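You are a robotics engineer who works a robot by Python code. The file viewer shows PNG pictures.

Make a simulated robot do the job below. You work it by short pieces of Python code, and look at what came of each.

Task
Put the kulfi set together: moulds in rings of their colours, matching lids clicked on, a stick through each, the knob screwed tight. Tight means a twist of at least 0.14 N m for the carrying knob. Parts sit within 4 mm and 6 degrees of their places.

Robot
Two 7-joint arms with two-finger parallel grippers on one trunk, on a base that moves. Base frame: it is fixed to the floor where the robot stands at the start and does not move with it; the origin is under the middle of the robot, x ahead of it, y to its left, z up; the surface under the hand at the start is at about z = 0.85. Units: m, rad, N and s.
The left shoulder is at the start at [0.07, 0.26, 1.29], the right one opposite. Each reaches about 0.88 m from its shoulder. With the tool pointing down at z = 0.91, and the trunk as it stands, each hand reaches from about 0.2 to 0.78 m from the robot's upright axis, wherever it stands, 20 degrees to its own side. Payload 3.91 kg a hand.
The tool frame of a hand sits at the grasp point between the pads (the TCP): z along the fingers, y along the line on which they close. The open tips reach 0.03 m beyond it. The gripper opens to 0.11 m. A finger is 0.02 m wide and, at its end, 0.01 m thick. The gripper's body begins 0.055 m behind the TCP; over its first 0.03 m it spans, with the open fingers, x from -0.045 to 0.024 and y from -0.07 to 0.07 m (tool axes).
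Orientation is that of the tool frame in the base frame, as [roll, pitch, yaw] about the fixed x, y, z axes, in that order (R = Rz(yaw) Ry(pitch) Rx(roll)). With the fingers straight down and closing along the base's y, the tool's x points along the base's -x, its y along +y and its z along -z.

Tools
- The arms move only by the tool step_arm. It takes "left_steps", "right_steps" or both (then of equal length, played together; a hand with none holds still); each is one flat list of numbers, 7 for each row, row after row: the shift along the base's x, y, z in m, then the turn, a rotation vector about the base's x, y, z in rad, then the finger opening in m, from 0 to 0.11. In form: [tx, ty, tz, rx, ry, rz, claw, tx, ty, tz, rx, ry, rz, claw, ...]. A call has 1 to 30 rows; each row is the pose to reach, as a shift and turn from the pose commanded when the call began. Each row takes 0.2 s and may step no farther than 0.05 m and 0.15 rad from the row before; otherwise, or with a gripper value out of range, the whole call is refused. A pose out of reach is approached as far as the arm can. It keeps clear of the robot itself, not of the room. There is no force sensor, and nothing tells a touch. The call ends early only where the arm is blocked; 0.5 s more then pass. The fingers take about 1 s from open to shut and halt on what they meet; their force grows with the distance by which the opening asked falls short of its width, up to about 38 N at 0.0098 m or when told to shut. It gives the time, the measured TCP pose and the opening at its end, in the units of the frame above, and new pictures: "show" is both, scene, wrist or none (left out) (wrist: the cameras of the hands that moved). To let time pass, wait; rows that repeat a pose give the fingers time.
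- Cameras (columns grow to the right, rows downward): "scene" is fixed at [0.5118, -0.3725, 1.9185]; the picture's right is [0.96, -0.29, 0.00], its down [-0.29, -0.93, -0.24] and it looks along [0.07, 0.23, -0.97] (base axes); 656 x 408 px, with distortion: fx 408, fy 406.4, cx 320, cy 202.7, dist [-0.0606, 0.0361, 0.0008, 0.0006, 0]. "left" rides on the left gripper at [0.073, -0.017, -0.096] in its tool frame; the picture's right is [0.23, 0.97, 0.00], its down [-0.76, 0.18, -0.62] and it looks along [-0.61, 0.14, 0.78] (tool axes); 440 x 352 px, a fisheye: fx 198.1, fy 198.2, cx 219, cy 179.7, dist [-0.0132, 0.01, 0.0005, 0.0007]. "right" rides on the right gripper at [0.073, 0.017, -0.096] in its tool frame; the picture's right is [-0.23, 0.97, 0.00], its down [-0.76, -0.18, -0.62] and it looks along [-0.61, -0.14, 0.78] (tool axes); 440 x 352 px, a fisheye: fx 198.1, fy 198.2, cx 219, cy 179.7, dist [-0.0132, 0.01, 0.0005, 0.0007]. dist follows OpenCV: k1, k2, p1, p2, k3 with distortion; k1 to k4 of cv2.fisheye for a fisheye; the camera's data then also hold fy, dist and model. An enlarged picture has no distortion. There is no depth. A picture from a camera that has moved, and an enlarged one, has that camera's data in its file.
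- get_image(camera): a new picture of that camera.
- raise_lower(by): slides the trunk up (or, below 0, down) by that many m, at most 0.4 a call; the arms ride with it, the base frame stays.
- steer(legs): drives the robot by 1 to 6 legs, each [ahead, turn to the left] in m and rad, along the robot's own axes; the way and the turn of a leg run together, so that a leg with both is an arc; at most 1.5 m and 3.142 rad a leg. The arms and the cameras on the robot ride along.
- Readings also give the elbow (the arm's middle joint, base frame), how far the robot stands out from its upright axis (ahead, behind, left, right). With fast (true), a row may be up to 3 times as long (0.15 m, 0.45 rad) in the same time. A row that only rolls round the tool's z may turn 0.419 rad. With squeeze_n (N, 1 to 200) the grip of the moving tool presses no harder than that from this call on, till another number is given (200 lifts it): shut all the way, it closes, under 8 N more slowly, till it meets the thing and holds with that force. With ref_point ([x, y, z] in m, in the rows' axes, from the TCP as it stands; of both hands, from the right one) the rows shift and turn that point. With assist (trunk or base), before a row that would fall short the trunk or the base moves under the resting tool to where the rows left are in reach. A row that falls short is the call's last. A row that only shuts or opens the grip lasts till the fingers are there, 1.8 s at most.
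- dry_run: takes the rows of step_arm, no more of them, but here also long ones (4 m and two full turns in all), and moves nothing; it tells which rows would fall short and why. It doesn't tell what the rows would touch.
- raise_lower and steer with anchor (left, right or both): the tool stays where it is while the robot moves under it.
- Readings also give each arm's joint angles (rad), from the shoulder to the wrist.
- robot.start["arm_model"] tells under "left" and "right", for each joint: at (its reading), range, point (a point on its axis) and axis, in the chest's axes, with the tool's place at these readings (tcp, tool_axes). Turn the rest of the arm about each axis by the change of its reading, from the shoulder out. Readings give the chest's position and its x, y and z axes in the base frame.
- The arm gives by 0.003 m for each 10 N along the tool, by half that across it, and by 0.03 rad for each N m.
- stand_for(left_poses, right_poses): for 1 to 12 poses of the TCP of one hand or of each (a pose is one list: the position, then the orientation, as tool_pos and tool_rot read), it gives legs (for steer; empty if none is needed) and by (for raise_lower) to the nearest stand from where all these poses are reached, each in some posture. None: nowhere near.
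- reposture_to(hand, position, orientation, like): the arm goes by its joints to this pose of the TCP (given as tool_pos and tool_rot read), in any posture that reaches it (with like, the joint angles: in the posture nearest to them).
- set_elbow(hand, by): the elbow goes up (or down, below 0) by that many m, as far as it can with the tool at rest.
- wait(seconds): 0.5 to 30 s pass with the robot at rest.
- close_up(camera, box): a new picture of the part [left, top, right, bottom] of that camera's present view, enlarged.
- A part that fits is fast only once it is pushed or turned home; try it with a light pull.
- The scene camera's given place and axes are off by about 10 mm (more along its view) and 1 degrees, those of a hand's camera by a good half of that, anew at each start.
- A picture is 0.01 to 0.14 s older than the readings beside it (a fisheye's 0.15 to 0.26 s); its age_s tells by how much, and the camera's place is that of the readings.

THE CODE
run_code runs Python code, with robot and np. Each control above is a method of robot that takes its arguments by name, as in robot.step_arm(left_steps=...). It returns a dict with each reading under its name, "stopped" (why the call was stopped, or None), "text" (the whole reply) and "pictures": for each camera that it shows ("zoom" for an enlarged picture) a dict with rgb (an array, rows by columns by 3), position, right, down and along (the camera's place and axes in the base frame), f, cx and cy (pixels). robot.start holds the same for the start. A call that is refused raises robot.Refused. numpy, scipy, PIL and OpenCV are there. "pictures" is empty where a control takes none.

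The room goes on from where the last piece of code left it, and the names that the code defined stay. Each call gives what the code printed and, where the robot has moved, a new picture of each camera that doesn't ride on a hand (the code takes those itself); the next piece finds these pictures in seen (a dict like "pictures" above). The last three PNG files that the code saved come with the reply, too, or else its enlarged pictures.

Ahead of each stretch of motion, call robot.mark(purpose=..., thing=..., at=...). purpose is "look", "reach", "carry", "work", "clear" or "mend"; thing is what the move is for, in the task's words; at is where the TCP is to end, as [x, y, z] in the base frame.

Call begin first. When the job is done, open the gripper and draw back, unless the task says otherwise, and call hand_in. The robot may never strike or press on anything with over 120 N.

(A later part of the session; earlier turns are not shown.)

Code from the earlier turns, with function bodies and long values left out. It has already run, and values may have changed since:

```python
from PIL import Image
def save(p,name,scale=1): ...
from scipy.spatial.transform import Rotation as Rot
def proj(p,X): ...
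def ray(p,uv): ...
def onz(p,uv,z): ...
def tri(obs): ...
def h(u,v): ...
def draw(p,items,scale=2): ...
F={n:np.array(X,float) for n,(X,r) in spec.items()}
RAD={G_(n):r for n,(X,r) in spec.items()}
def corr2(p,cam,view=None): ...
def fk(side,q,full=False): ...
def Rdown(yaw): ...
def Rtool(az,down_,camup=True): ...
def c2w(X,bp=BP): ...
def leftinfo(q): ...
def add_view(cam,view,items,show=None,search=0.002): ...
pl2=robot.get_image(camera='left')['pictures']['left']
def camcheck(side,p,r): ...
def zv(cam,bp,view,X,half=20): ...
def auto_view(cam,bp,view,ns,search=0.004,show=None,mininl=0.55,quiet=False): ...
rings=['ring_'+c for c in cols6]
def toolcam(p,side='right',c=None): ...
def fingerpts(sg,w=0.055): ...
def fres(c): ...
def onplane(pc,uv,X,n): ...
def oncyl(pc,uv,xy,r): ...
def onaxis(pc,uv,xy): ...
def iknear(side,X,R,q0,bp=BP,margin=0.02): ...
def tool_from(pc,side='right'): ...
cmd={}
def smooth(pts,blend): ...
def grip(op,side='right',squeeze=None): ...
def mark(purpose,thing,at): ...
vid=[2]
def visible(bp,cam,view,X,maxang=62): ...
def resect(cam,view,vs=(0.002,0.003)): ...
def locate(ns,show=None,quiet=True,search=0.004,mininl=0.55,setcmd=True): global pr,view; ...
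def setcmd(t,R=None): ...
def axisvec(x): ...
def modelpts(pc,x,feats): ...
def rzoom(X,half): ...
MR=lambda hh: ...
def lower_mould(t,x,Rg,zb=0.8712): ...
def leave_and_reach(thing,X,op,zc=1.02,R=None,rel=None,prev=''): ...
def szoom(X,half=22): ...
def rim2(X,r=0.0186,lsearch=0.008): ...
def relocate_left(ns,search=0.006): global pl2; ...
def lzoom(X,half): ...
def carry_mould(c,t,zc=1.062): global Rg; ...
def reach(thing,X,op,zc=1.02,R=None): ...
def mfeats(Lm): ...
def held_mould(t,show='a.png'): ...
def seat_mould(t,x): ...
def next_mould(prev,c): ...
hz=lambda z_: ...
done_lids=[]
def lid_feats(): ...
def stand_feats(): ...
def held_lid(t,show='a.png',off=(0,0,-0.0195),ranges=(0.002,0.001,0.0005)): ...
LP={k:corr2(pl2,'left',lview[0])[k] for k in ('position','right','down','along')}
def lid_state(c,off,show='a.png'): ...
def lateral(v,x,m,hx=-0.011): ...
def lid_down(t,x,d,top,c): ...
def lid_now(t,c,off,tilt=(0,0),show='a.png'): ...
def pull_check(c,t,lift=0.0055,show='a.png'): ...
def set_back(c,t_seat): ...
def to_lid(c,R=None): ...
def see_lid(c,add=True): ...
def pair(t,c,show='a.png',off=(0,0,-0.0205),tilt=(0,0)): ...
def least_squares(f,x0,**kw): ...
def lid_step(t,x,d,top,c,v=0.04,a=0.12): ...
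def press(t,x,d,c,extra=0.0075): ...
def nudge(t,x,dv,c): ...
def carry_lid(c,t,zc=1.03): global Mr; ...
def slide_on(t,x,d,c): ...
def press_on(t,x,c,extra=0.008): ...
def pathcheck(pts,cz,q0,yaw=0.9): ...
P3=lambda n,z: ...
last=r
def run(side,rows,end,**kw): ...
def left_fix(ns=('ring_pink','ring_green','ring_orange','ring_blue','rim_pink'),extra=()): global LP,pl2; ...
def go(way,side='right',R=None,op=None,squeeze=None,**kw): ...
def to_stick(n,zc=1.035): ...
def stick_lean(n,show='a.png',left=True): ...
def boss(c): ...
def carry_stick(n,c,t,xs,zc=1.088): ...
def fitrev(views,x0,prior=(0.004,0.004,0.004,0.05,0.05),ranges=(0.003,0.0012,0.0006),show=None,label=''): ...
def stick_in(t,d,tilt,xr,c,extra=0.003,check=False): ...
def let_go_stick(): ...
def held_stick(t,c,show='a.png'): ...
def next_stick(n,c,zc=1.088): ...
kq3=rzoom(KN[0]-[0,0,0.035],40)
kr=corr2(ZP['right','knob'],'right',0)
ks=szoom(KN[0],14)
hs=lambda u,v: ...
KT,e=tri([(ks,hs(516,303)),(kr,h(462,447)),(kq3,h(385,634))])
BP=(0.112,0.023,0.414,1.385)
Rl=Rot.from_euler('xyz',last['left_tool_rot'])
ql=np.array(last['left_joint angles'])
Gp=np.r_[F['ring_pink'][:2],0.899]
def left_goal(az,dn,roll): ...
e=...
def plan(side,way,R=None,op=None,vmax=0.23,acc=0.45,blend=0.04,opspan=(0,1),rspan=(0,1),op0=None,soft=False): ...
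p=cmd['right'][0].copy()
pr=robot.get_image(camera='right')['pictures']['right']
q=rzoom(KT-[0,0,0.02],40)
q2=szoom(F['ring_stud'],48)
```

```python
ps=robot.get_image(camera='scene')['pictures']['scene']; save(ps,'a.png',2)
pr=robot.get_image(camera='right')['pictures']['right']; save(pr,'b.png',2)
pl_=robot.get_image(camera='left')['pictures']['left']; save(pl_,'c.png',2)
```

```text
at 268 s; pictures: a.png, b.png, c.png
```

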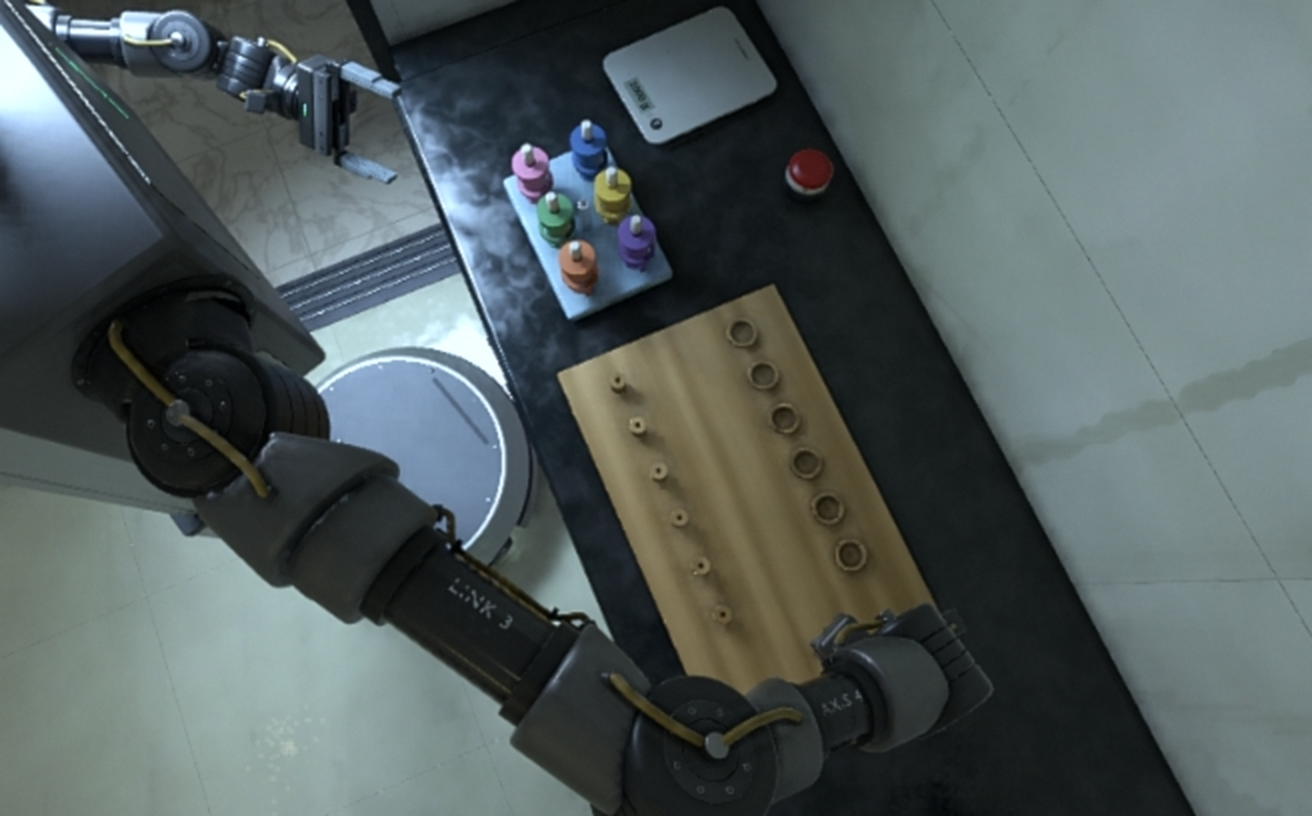

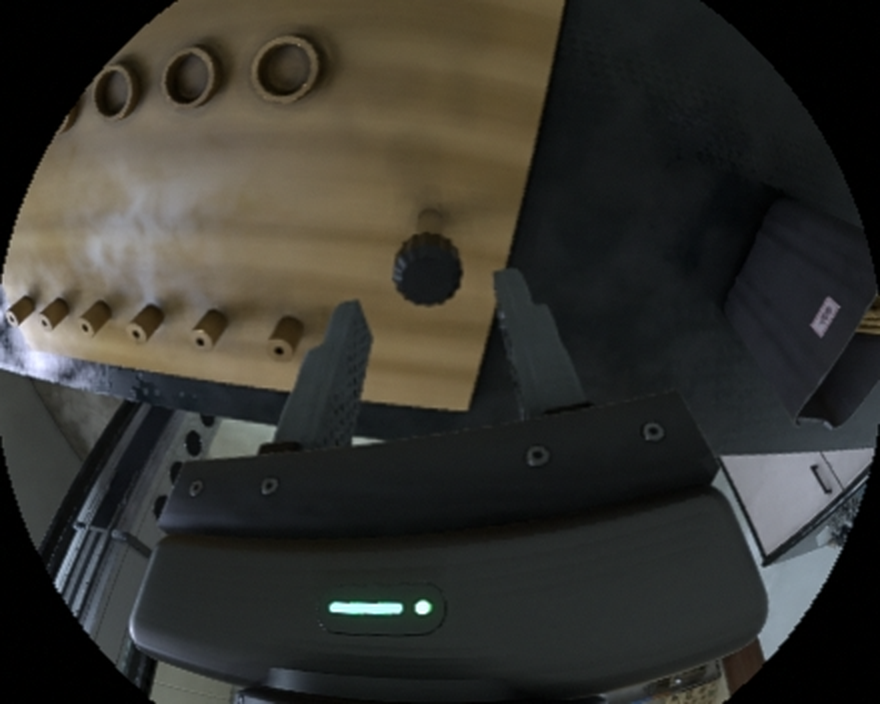

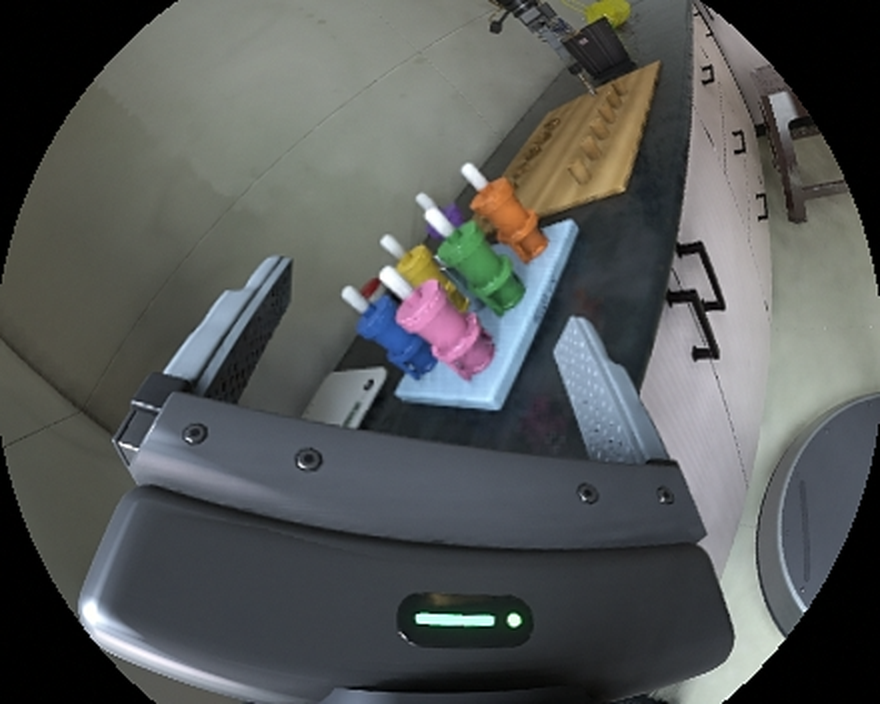

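```python
vid[0]+=1; view=vid[0]
q=rzoom(KT-[0,0,0.03],36)
print(q['rgb'].shape,q['f'])
t,Rr=tool_from(corr2(pr,'right',view)); print(t, Rr.as_euler('xyz'))
feats=[('circ',0,0.0114,'all',30),('circ',-0.004,0.0158,'far',20),('circ',-0.0198,0.0158,'near',20),('sil',-0.085,0.0078,-0.060,0.0078,10),('circ',-0.0852,0.0078,'near',12)]
x0=np.r_[KT,0,0]
q2={**q,'rgb':np.clip(255*(q['rgb']/255.)**0.5,0,255).astype(np.uint8)}
Image.fromarray(draw(q2,[(modelpts(q,x0,feats)[0],(255,0,0))],2)).save('a.png')
save(q2,'b.png',2)
```

```text
(440, 440, 3) 1082.0
[ 0.7206 -0.5137  0.9954] [-3.141   0.0006  0.4827]
at 268 s; pictures: a.png, b.png
```

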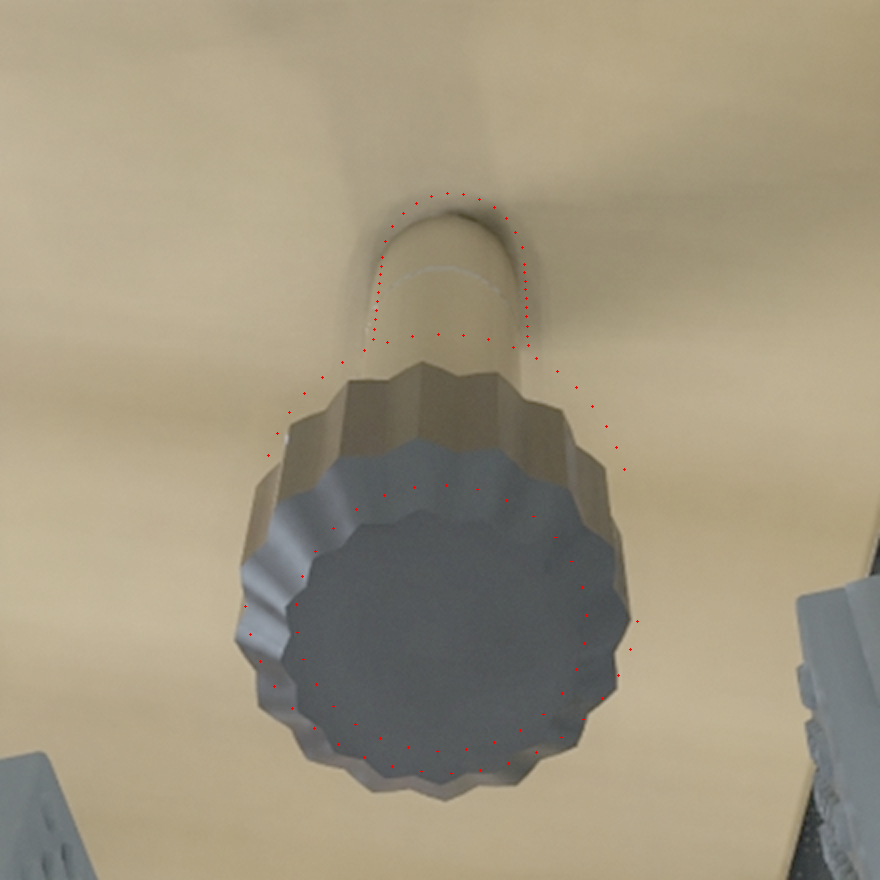

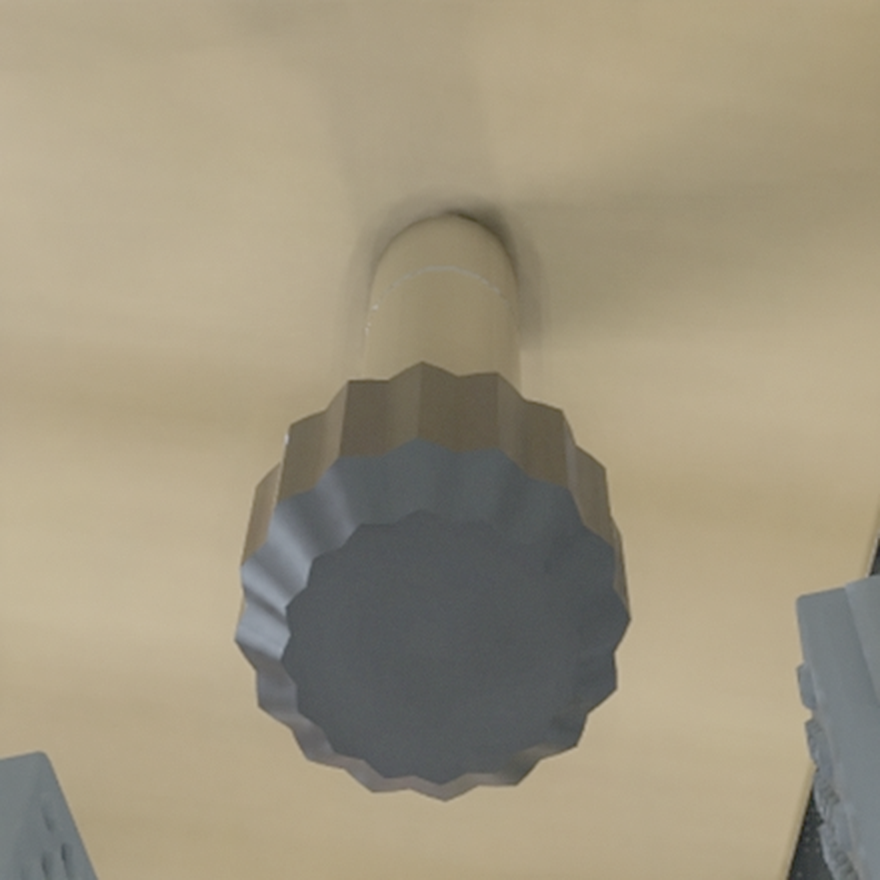

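```python
up=[(421,439),(500,449),(569,487),(614,549),(631,620),(617,688),(578,746),(517,785),(445,801),(373,792),(308,760),(258,706),(234,639),(241,567),(279,501),(343,456)]
lo={0:(422,361),1:(497,372),2:(563,409),3:(606,468),15:(349,380),14:(291,424),13:(255,486)}
def ribs(x):
    c=x[:3]; ph=x[3]; r=x[4]; hh=x[5]
    U=np.array([c+[r*np.cos(ph-i*np.pi/8),r*np.sin(ph-i*np.pi/8),-0.004] for i in range(16)])
    return U,U-[0,0,hh]
def f(x,fixr=None):
    U,L=ribs(x)
    r=list((proj(q,U)-np.array([h(*u) for u in up])).ravel())
    r+=list((proj(q,L[list(lo)])-np.array([h(*u) for u in lo.values()])).ravel())
    # foot near edge
    u=(q['position']-x[:3])[:2]; u/=np.linalg.norm(u)
    Pf=np.r_[x[:2]+u*0.0078,x[2]-0.0852]
    r+=list((proj(q,Pf)[0]-np.array(h(447,213)))*[0.1,0.01])
    if fixr: r+=[(x[4]-fixr)*1e6]
    else: r+=[(x[2]-KT[2])*1e6]
    return np.array(r)
for fr in (None,0.0158,0.016):
    s=least_squares(f,np.r_[KT,0.6,0.0158,0.0158],x_scale=[1e-3]*3+[0.05,1e-3,1e-3],args=(fr,))
    print(fr,s.x.round(4),np.abs(s.fun).max().round(2),'in tool',(Rr.inv().apply(s.x[:3]-t)*1000).round(1))
    xk=s.x
    print('   foot z by ray',oncyl(q,h(447,213),xk[:2],0.0078),'seam',oncyl(q,h(443,268),xk[:2],0.0078))
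print(KT)
# fingers
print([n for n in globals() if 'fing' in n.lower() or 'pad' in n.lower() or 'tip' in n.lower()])
```

```text
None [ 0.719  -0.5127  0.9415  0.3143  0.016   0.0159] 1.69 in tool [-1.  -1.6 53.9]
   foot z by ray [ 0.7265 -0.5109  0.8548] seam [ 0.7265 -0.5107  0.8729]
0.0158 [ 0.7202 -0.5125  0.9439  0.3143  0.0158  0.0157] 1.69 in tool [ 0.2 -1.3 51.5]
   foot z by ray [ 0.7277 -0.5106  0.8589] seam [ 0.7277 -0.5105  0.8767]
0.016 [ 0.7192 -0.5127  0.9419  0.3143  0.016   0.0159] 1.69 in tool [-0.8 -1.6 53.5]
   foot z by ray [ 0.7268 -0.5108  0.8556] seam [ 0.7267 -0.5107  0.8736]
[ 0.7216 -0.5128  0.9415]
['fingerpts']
at 268 s; pictures: none, as the robot has not moved
```

```python
KT2=np.array([0.7192,-0.5127,0.9419])
off=KT2+[0,0,0.010]-t
tgt=cmd['right'][0]+off*[0.7,0.7,1]
print(off,tgt)
mark('reach','knob',tgt)
r=go([cmd['right'][0]+[off[0]*0.7,off[1]*0.7,-0.015],tgt],op=0.044,vmax=0.12,soft=True,blend=0.01)
print(last['right_tool_pos'],last['right_tool_rot'])
pr=robot.get_image(camera='right')['pictures']['right']; vid[0]+=1; view=vid[0]
t,Rr=tool_from(corr2(pr,'right',view)); print(t)
q=rzoom(KT2-[0,0,0.02],50)
q2={**q,'rgb':np.clip(255*(q['rgb']/255.)**0.5,0,255).astype(np.uint8)}
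U,L=ribs(xk)
Image.fromarray(draw(q2,[(U,(255,0,0)),(L,(0,255,0))],2)).save('a.png')
```

```text
[-0.0014  0.001  -0.0435] [ 0.7206 -0.5121  0.953 ]
t=269.6 rows=5 read-cmd mm [-2.  -0.9  1.1] mrad [-4. -3.  6.] open 0.049 q [ 1.41  1.36 -2.13  1.13 -0.89  0.25 -1.78] chest z 1.3844 
[0.7186, -0.513, 0.9541] [3.136, -0.001, 0.484]
[ 0.7196 -0.5126  0.9532]
at 270 s; pictures: scene, a.png
```

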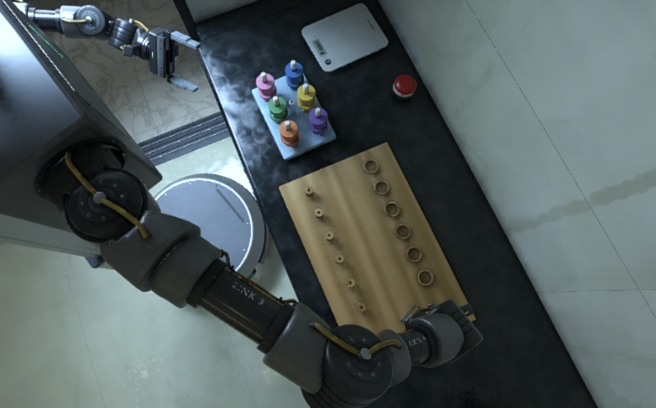

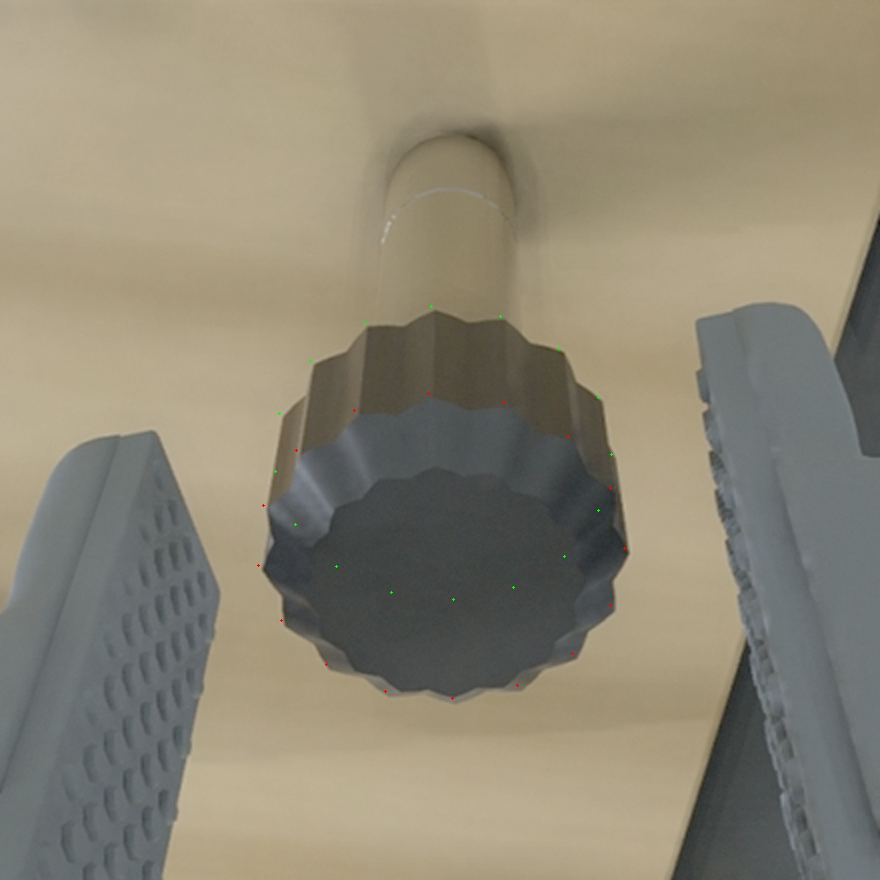

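```python
up={0:(433,398),1:(506,408),2:(572,441),3:(613,492),4:(629,553),5:(614,610),6:(577,658),7:(521,689),8:(456,703),9:(389,695),10:(329,668),11:(285,625),12:(263,569),13:(268,509),14:(301,455),15:(359,414)}
lo={0:(435,310),1:(504,320),2:(563,352),3:(602,401),15:(369,326),14:(315,364)}
def f(x):
    U,L=ribs(np.r_[x,0.016,0.0159])
    r=list((proj(q,U[list(up)])-np.array([h(*u) for u in up.values()])).ravel())
    r+=list((proj(q,L[list(lo)])-np.array([h(*u) for u in lo.values()])).ravel())
    return np.array(r)
s=least_squares(f,xk[:4],x_scale=[1e-3]*3+[0.05]); print(s.x,np.abs(s.fun).max(),'in tool',(Rr.inv().apply(s.x[:3]-t)*1000).round(1))
op=robot.get_image(camera='right')
o=last['right_opening']
for uv,sg in (((155,431),-1),((219,594),-1),((696,320),1)):
    d=Rr.inv().apply(ray(q,h(*uv))); p0=Rr.inv().apply(q['position']-t)
    print(uv,((p0+d*(0.03-p0[2])/d[2])*1000).round(1))
print(o)
```

```text
[ 0.7189 -0.5131  0.9421  0.3142] 1.2114407682848594 in tool [-0.9  0.1 11.2]
(155, 431) [  9.4 -25.4  30. ]
(219, 594) [ -9.6 -25.4  30. ]
(696, 320) [ 9.5 25.1 30. ]
0.049
at 270 s; pictures: none, as the robot has not moved
```

```python
r=grip(0.0,squeeze=15)
print(last['right_opening'],last['right_tool_pos'])
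pr=robot.get_image(camera='right')['pictures']['right']; vid[0]+=1; view=vid[0]
t,Rr=tool_from(corr2(pr,'right',view)); print(t)
q=rzoom(KT2-[0,0,0.02],50)
q2={**q,'rgb':np.clip(255*(q['rgb']/255.)**0.5,0,255).astype(np.uint8)}
U,L=ribs(np.r_[s.x,0.016,0.0159])
Image.fromarray(draw(q2,[(U,(255,0,0)),(L,(0,255,0))],2)).save('a.png')
```

```text
t=270.9 rows=1 read-cmd mm [-2.  -0.9  1.3] mrad [-4. -3.  6.] open 0.031 q [ 1.41  1.36 -2.13  1.13 -0.89  0.25 -1.78] chest z 1.3844 
0.031 [0.7186, -0.513, 0.9543]
[ 0.7196 -0.5127  0.9534]
at 271 s; pictures: scene, a.png
```

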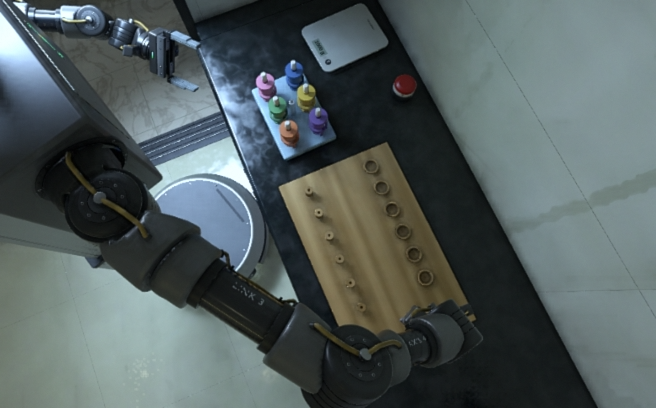

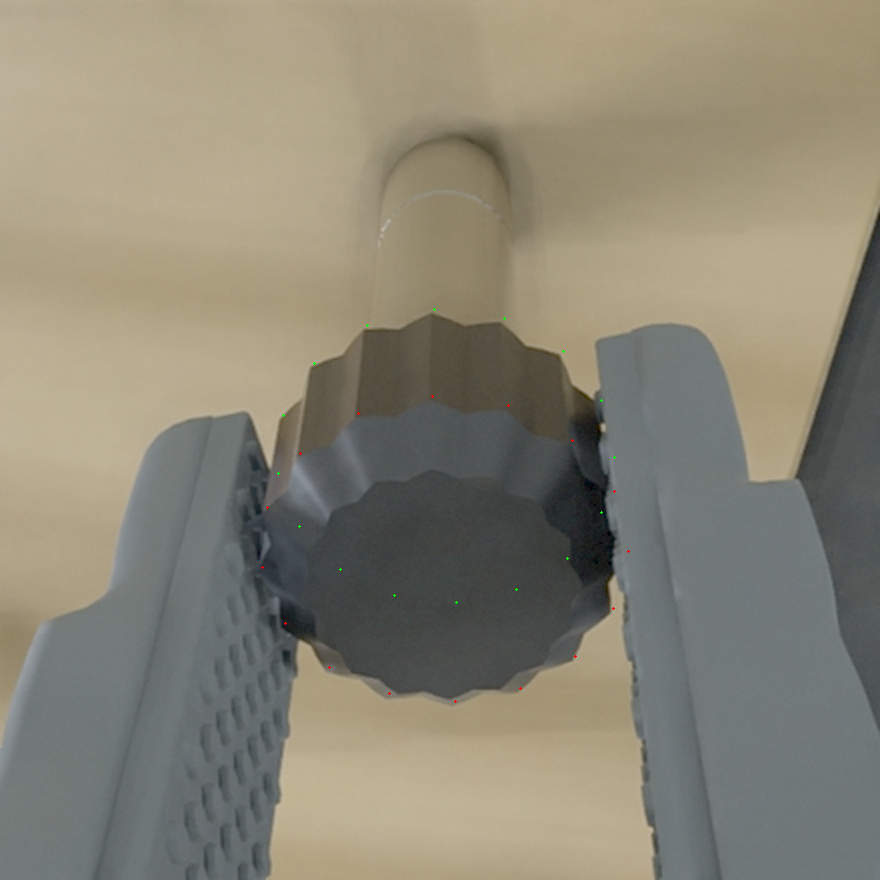

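```python
qk=q; tk=t.copy(); Rk=Rr
print(RAD); print(Gp)
Rl=Rot.from_euler('xyz',last['left_tool_rot']); print(Rl.as_matrix().round(3))
X,R=left_goal(0.0,0.45,0); print(X,R.as_matrix().round(3),(R*Rl.inv()).as_rotvec(),np.linalg.norm((R*Rl.inv()).as_rotvec()))
a=lzoom(F['ring_pink'],40); save(a,'a.png',2)
b=szoom(F['ring_stud'],50); save(b,'b.png',2)
print(robot.start['arm_model']['left'])
```

```text
{'ring': np.float64(0.025222284269862217), 'm': np.float64(0.018701372289056398), 'lid': np.float64(0.02382526457489786), 'st': np.float64(0.004862460310134178), 'ring_stud': np.float64(0.007719884484201652), 'rim': np.float64(0.018698900539946234), 'top': np.float64(0.02382526457489786)}
[0.5473 0.2017 0.899 ]
[[-0.571 -0.379  0.728]
 [-0.596 -0.418 -0.685]
 [ 0.564 -0.826  0.013]]
[0.5284 0.2017 0.9081] [[ 0.435  0.     0.9  ]
 [ 0.    -1.     0.   ]
 [ 0.9    0.    -0.435]] [-0.7589  0.7758  0.8949] 1.4066186538537693
{'at': [2.01586, 0.21118, -1.85406, 1.41703, -1.45997, 0.45763, 2.73982], 'range': [[-1.15192, 2.96706], [-0.40143, 2.56563], [-2.56563, 2.56563], [0.03491, 2.51327], [-1.46608, 1.46608], [-2.00713, 2.00713], [-3.00197, 3.00197]], 'point': [[0.0697, 0.1879, 0.0001], [0.0697, 0.2603, 0.0001], [0.1699, 0.2841, 0.0479], [0.413, 0.3105, 0.1543], [0.5393, 0.1135, 0.145], [0.5708, 0.1269, 0.0754], [0.5708, 0.1269, 0.0204]], 'axis': [[0.0, -1.0, 0.0001], [-0.4307, 0.0001, 0.9025], [-0.8824, -0.2096, -0.4211], [0.3607, 0.2732, -0.8918], [-0.8258, -0.351, -0.4415], [-0.3911, 0.9204, -0.0002], [0.0003, 0.0003, 1.0]], 'slides': [False, False, False, False, False, False, False], 'tcp': [0.5707, 0.1268, -0.1146], 'tool_axes': [[-1.0, 0.0, 0.0003], [0.0, 1.0, -0.0003], [-0.0003, -0.0003, -1.0]]}
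at 271 s; pictures: a.png, b.png
```

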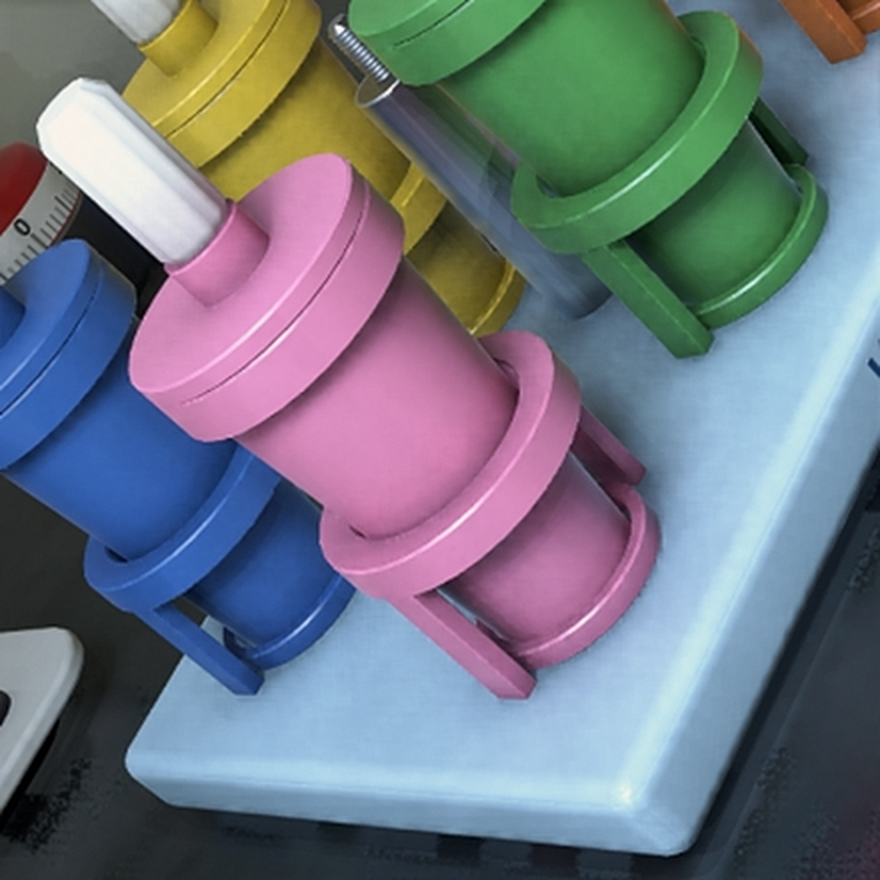

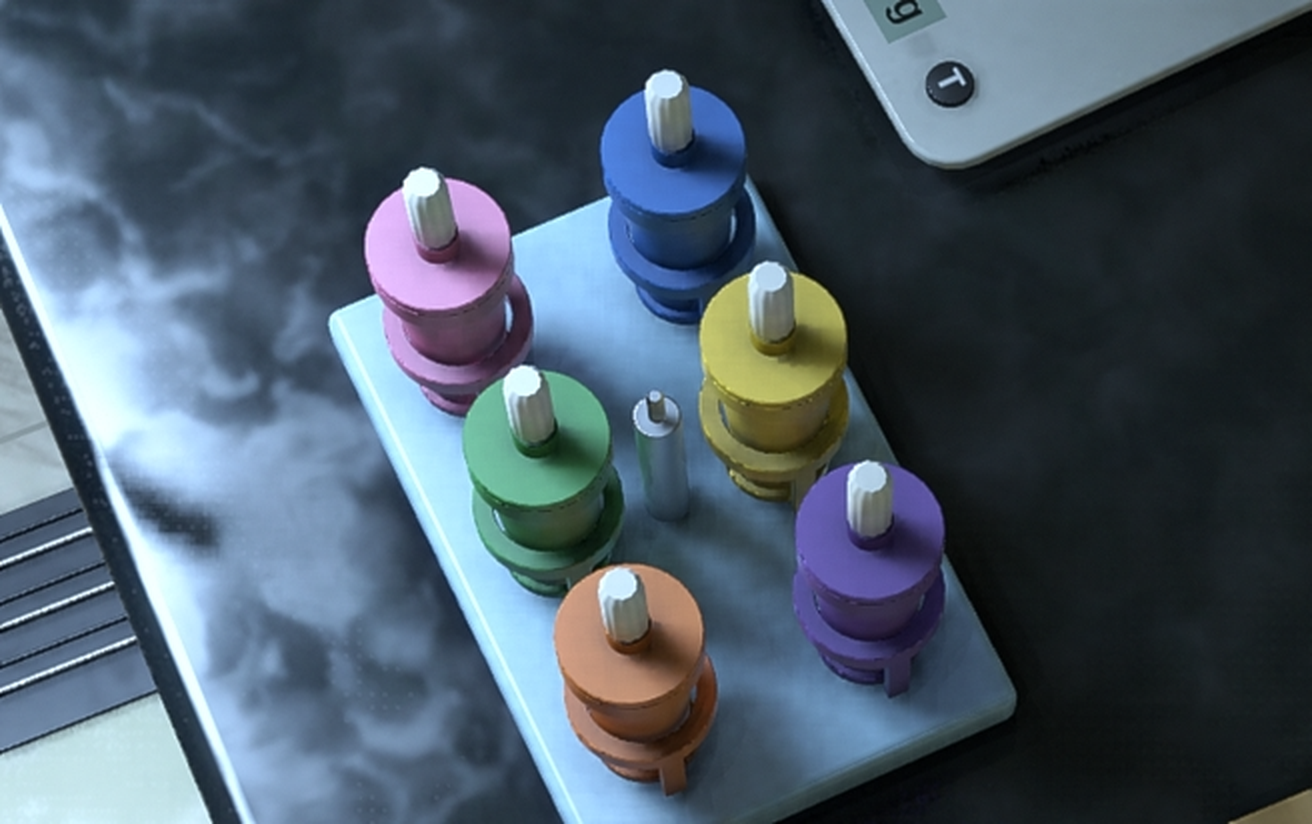

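```python
cmd['left']=[np.array(last['left_tool_pos']),Rot.from_euler('xyz',last['left_tool_rot']),0.11]
XL,RL=left_goal(0.0,0.45,0); zl=RL.as_matrix()[:,2]
PS=F['ring_stud'].copy()
HOV=np.r_[PS[:2],0.9469+0.012+0.0964]
p0=cmd['right'][0]
wayR=[p0+[0,0,0.075],np.array([0.72,-0.25,1.08]),np.array([0.665,0.0,1.115]),np.r_[PS[:2],1.115],HOV]
rowsR,endR=plan('right',wayR,Rdown(6.35),None,blend=[0.05,0.1,0.06,0.022],rspan=(0.08,0.92),soft=True,vmax=0.25)
preL=XL-zl*0.06
rowsL,endL=plan('left',[XL-zl*0.12+[0,0.005,0.005],preL],RL,0.062,vmax=0.08,blend=0.04,rspan=(0,0.85),soft=True)
print(len(rowsR),len(rowsL))
n=len(rowsR); padL=np.vstack([np.tile([0,0,0,0,0,0,0.11],(n-len(rowsL),1)),rowsL])
print((rowsR[:,:3]+p0).round(3))
print(robot.dry_run(left_steps=[float(v) for v in padL.ravel()],right_steps=[float(v) for v in rowsR.ravel()])['text'])
print(np.linalg.norm(np.diff(rowsR[:,:3],axis=0),axis=1).max(),np.linalg.norm(np.diff(rowsR[:,3:6],axis=0),axis=1).max(),np.linalg.norm(np.diff(rowsL[:,3:6],axis=0),axis=1).max())
```

```text
26 13
[[ 0.721 -0.512  0.96 ]
 [ 0.721 -0.512  0.978]
 [ 0.721 -0.507  1.007]
 [ 0.721 -0.479  1.033]
 [ 0.72  -0.44   1.042]
 [ 0.72  -0.401  1.05 ]
 [ 0.72  -0.362  1.058]
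 [ 0.72  -0.323  1.065]
 [ 0.718 -0.284  1.073]
 [ 0.714 -0.245  1.079]
 [ 0.709 -0.206  1.086]
 [ 0.702 -0.167  1.092]
 [ 0.693 -0.128  1.097]
 [ 0.685 -0.09   1.102]
 [ 0.676 -0.051  1.108]
 [ 0.666 -0.013  1.112]
 [ 0.652  0.025  1.114]
 [ 0.635  0.061  1.115]
 [ 0.618  0.097  1.115]
 [ 0.604  0.126  1.112]
 [ 0.6    0.134  1.093]
 [ 0.6    0.134  1.078]
 [ 0.6    0.134  1.069]
 [ 0.6    0.134  1.062]
 [ 0.6    0.134  1.058]
 [ 0.6    0.134  1.055]]
every row is in reach
0.039908009250160734 0.1404939687906721 0.14307648758362396
at 271 s; pictures: scene
```

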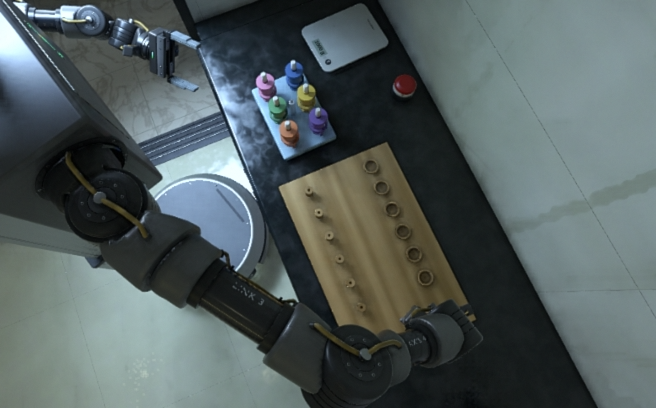

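```python
HOV=np.r_[PS[:2]+[-0.0009,0],0.9469+0.012+0.0964]
wayR=[p0+[0,0,0.075],np.array([0.72,-0.25,1.08]),np.array([0.665,0.0,1.115]),np.r_[HOV[:2],1.115],HOV]
mark('carry','knob',HOV)
r=go(wayR,R=Rdown(6.35),blend=[0.05,0.1,0.06,0.022],rspan=(0.08,0.92),soft=True,vmax=0.25)
print(r['text'])
t,Rr=locate(done_lids+rings,mininl=0.45,show='c.png')
q=rzoom(t-[0,0,0.05],50)
q2={**q,'rgb':np.clip(255*(q['rgb']/255.)**0.6,0,255).astype(np.uint8)}; save(q2,'a.png',2)
a=lzoom(PS+[0,0,0.03],30); save(a,'b.png',2)
```

```text
t=276.5 rows=26 read-cmd mm [-1.3 -1.5  0.6] mrad [2. 1. 2.] open 0.031 q [ 1.73  0.18 -2.07  1.77 -1.08  0.06 -2.8 ] chest z 1.3859 
time: 276.5
left_tool_pos: [0.3667, 0.2787, 1.0068]
left_tool_rot: [-1.553, -0.599, -2.335]
left_opening: 0.1099
left_joint angles: [-0.213, 0.698, -0.49, 1.99, -0.429, 0.356, 2.534]
left_elbow: [-0.0572, 0.4871, 1.0876]
right_tool_pos: [0.5979, 0.1323, 1.0559]
right_tool_rot: [3.14, -0.001, -3.073]
right_opening: 0.031
right_joint angles: [1.733, 0.178, -2.072, 1.773, -1.077, 0.065, -2.796]
right_elbow: [0.6398, -0.0708, 1.43]
right joints allow a turn about the tool's z of: [5.76, -0.349]
trunk travel left (down, up): [-0.893, 0.047]
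robot x, y, heading: [0.1116, 0.0236, 0.41]
stands out: [0.536, 0.284, 0.575, 0.366]
chest position: [0.1129, 0.0233, 1.3859]
chest axes: [[0.9152, 0.403, -0.0002], [-0.403, 0.9152, -0.0004], [0.0, 0.0004, 1.0]]
view 91 res mm {'top_green': 0.09, 'top_blue': 0.26, 'top_orange': 0.35, 'top_purple': 0.6, 'top_pink': 0.2}
  tcp [0.598  0.1332 1.0561] seen-cmd mm [-1.1 -0.6  0.8] mrad [ 2. -0.  4.] seen-read [0.1 0.9 0.2]
at 277 s; pictures: scene, c.png, a.png, b.png
```

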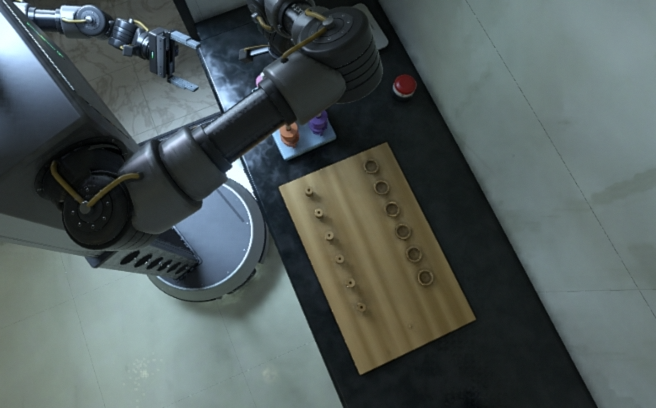

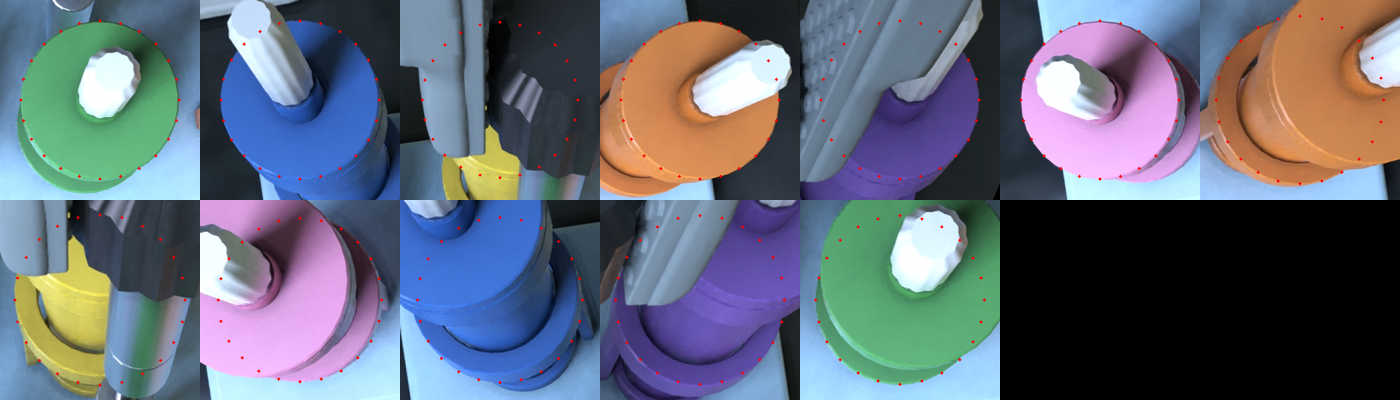

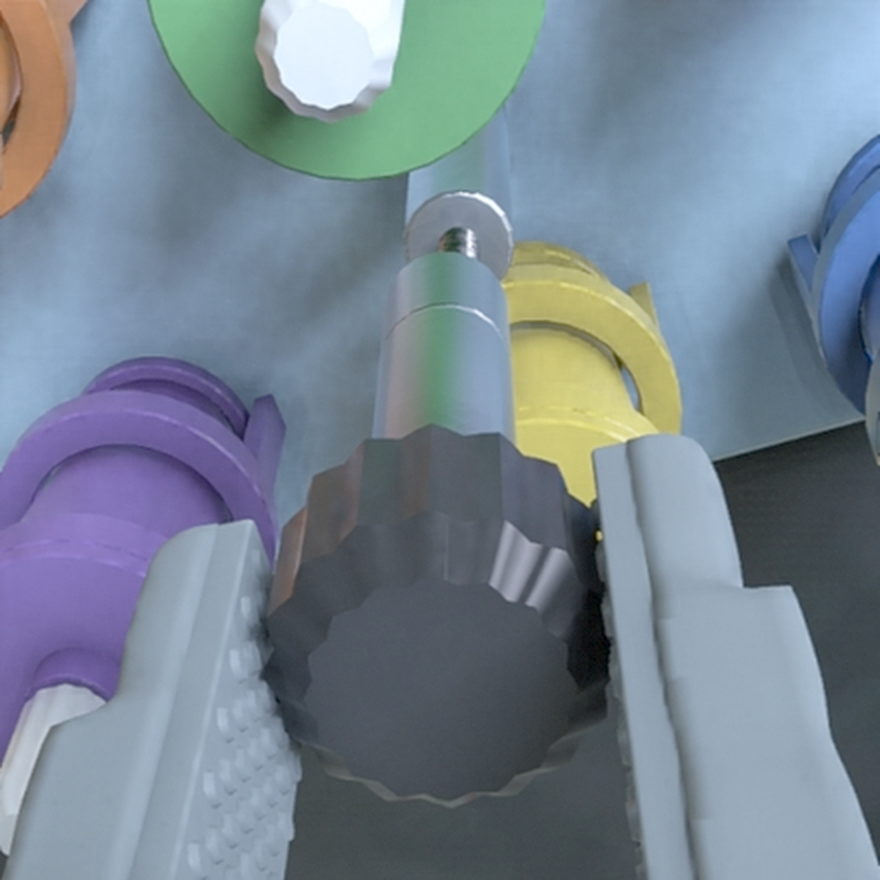

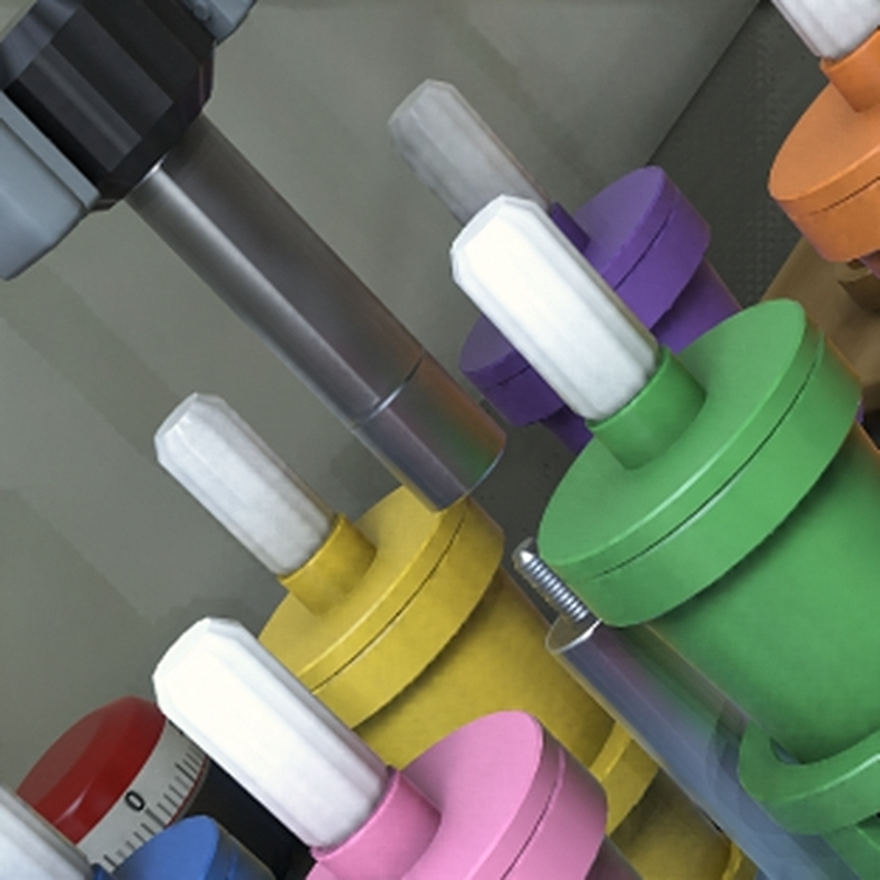

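```python
left_fix(ns=('ring_pink','ring_green','ring_orange','ring_blue'),extra=('top_pink','top_green','top_blue','top_orange'))
foot0=t+Rr.apply([-0.0009,0,0.0964])
print('foot by hand',foot0)
qa=rzoom(foot0+[0,0,0.0],24); la=lzoom(foot0+[0,0,0.025],24); lb=lzoom(PS+[0,0,0.0],16)
fk_r=[('sil',0.002,0.0078,0.04,0.0078,16),('circ',0.0,0.0078,'near',14),('circ',0.017,0.0078,'near',14)]
fk_l=[('sil',0.002,0.0078,0.06,0.0078,24),('circ',0.0,0.0078,'near',14),('circ',0.017,0.0078,'near',14)]
xf=fitrev([(qa,fk_r),(la,fk_l)],np.r_[foot0,0,0],show='a.png',label='knob foot',ranges=(0.0015,0.0008,0.0005))
fp_r=[('circ',0.0,0.0078,(-2.0,2.0),24),('sil',-0.018,0.0078,-0.002,0.0078,8),('circ',0.0,0.003,'near',8)]
fp_l=[('circ',0.0,0.0078,'near',14),('sil',-0.025,0.0078,-0.002,0.0078,12),('sil',0.002,0.003,0.012,0.003,8)]
xp=fitrev([(qa,fp_r),(lb,fp_l)],np.r_[PS,0,0],prior=(0.003,0.003,0.003,0.003,0.003),show='b.png',label='post',ranges=(0.0012,0.0008,0.0005))
print('foot-post mm',((xf-xp)[:3]*1000).round(1),'foot in tool',(Rr.inv().apply(xf[:3]-t)*1000).round(1),'axis in tool',Rr.inv().apply(axisvec(xf)).round(4))
```

```text
ring_pink d=[ 0.1 -0.4] r=25.33 inl=0.58
ring_green d=[ 0.1 -0.2] r=25.31 inl=0.57
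ring_orange d=[ 0.3 -0.1] r=25.33 inl=0.56
ring_blue d=[-0.4 -0.3] r=25.38 inl=0.43
top_pink d=[ 0.  -0.2] r=23.87 inl=0.58
top_green d=[-0.4  0.4] r=24.10 inl=0.43
top_blue d=[ 0.7 -0.5] r=24.12 inl=0.47
top_orange d=[ 0.6 -0.2] r=24.05 inl=0.42
{'ring_pink': 0.06, 'ring_green': 0.02, 'ring_orange': 0.04, 'ring_blue': 0.14, 'top_pink': 0.03, 'top_green': 0.16, 'top_blue': 0.14, 'top_orange': 0.1} moved [ 0.1  0.6 -0.1] [-0.2 -0.2 -1.3]
foot by hand [0.599  0.1334 0.9597]
knob foot fit [0.5984 0.1325 0.9607] tilt mrad [-8. 11.] inl [0.9, 0.78]
post fit [0.6007 0.1336 0.932 ] tilt mrad [-1. -3.] inl [0.83, 0.59]
foot-post mm [-2.3 -1.  28.7] foot in tool [-0.3 -0.8 95.4] axis in tool [ 0.0066  0.0132 -0.9999]
at 277 s; pictures: c.png, a.png, b.png
```

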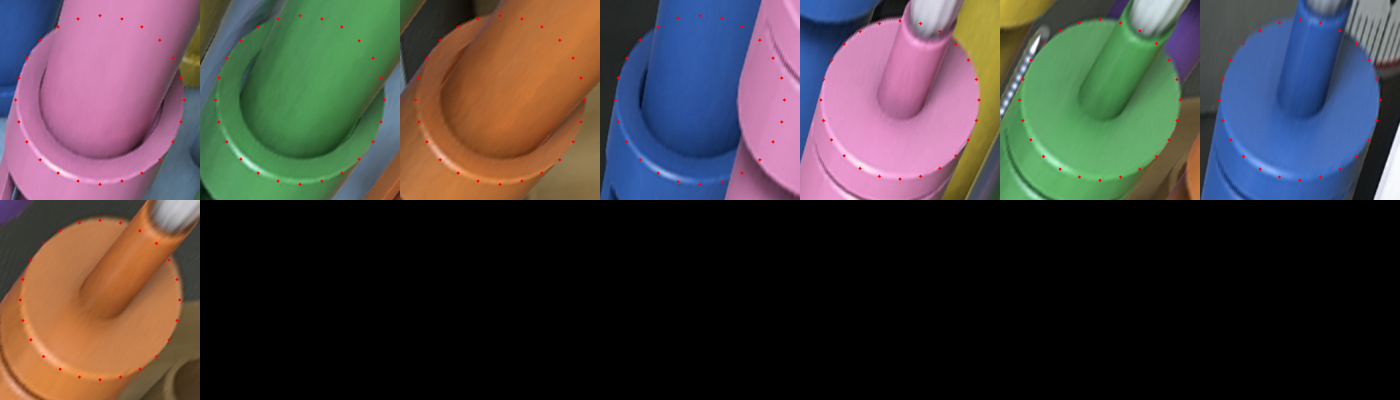

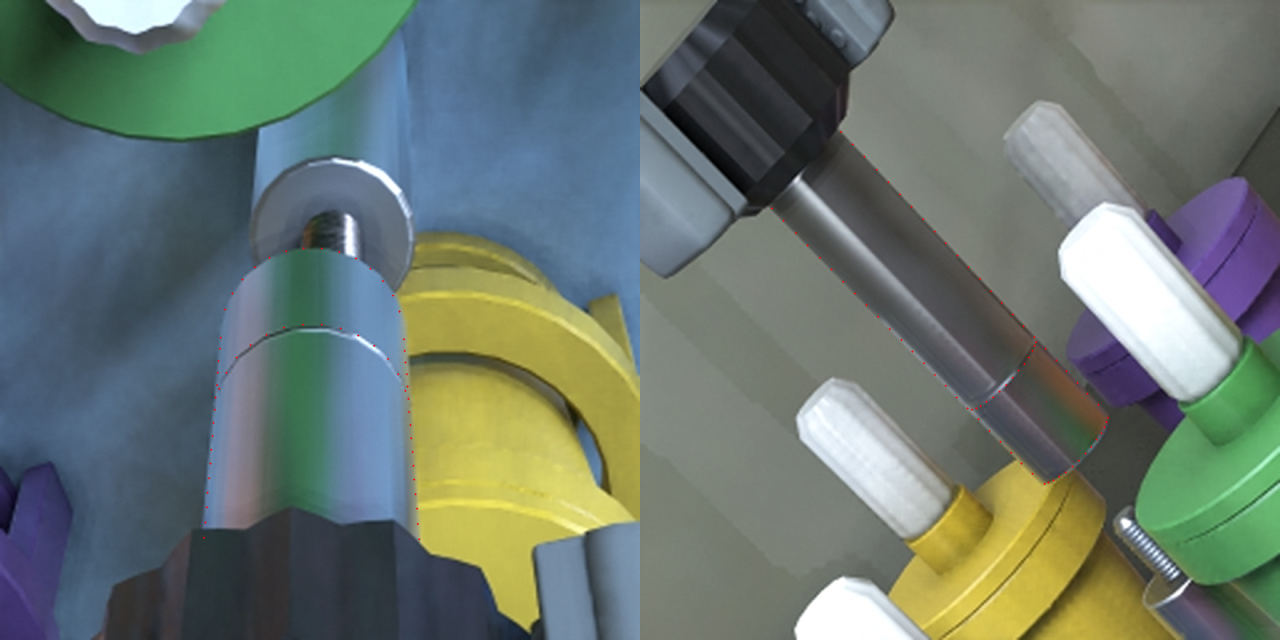

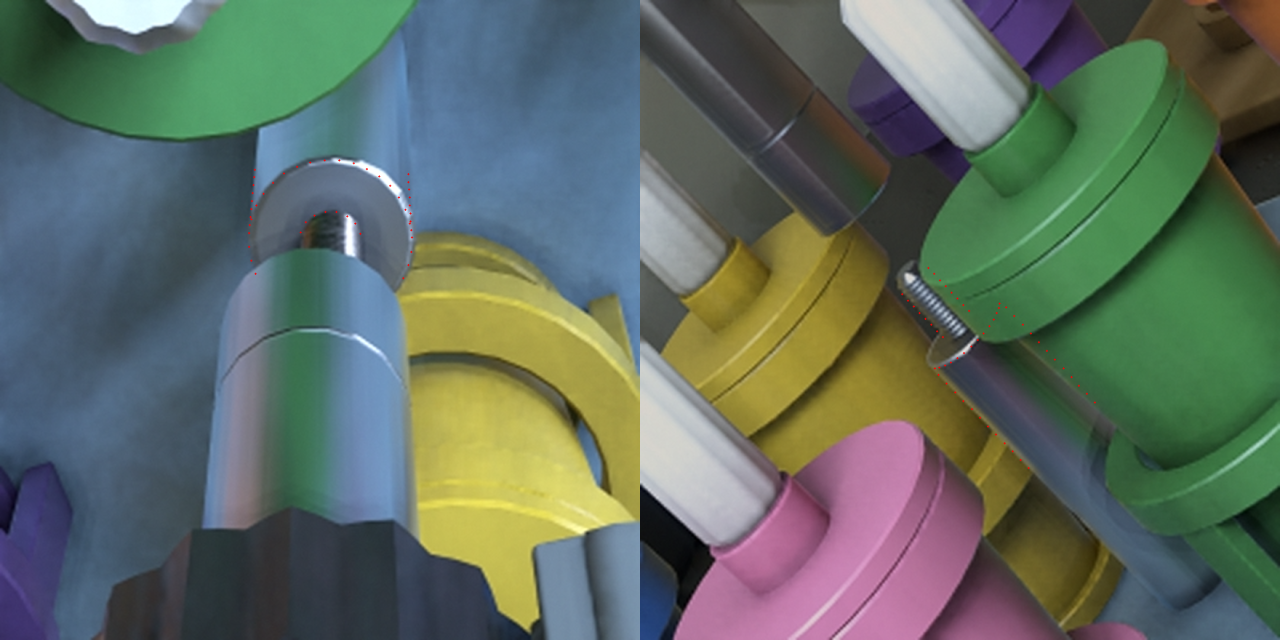

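```python
cmd['left']=[np.array(last['left_tool_pos']),Rot.from_euler('xyz',last['left_tool_rot']),0.11]
tl,Rl_=tool_from({**pl2,**LP},'left'); print('left seen',tl,'seen-read',((tl-cmd['left'][0])*1000).round(1),((Rl_*cmd['left'][1].inv()).as_rotvec()*1000).round(0))
preL=XL-zl*0.05
mark('reach','stand',XL)
r=go([XL-zl*0.12+[0,0.005,0.005],preL],side='left',R=RL,op=0.062,vmax=0.09,blend=0.04,rspan=(0,0.85),soft=True)
print(r['text'])
pl2=robot.get_image(camera='left')['pictures']['left']; save(pl2,'a.png',2)
```

```text
left seen [0.3667 0.2777 1.0053] seen-read [ 0.  -1.  -1.5] [-1.  2. -2.]
t=279.5 rows=13 read-cmd mm [-1.4 -1.8 -1.5] mrad [-2. -0.  3.] open 0.062 q [-0.36 -0.13 -0.46  1.91  0.12 -0.5   2.84] chest z 1.3847 
time: 279.5
left_tool_pos: [0.482, 0.1999, 0.9284]
left_tool_rot: [3.136, -1.121, 0.008]
left_opening: 0.062
left_joint angles: [-0.358, -0.131, -0.463, 1.913, 0.119, -0.504, 2.838]
left_elbow: [-0.0017, 0.1899, 1.0266]
right_tool_pos: [0.5982, 0.1319, 1.0558]
right_tool_rot: [3.141, 0.001, -3.073]
right_opening: 0.031
right_joint angles: [1.737, 0.18, -2.07, 1.777, -1.08, 0.068, -2.793]
right_elbow: [0.6398, -0.0732, 1.4302]
left joints allow a turn about the tool's z of: [6.283, 0.0]
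trunk travel left (down, up): [-0.893, 0.047]
robot x, y, heading: [0.1116, 0.0236, 0.41]
stands out: [0.536, 0.284, 0.324, 0.367]
chest position: [0.1137, 0.024, 1.3847]
chest axes: [[0.9152, 0.403, -0.0003], [-0.403, 0.9152, -0.0001], [0.0002, 0.0002, 1.0]]
at 279 s; pictures: scene, a.png
```

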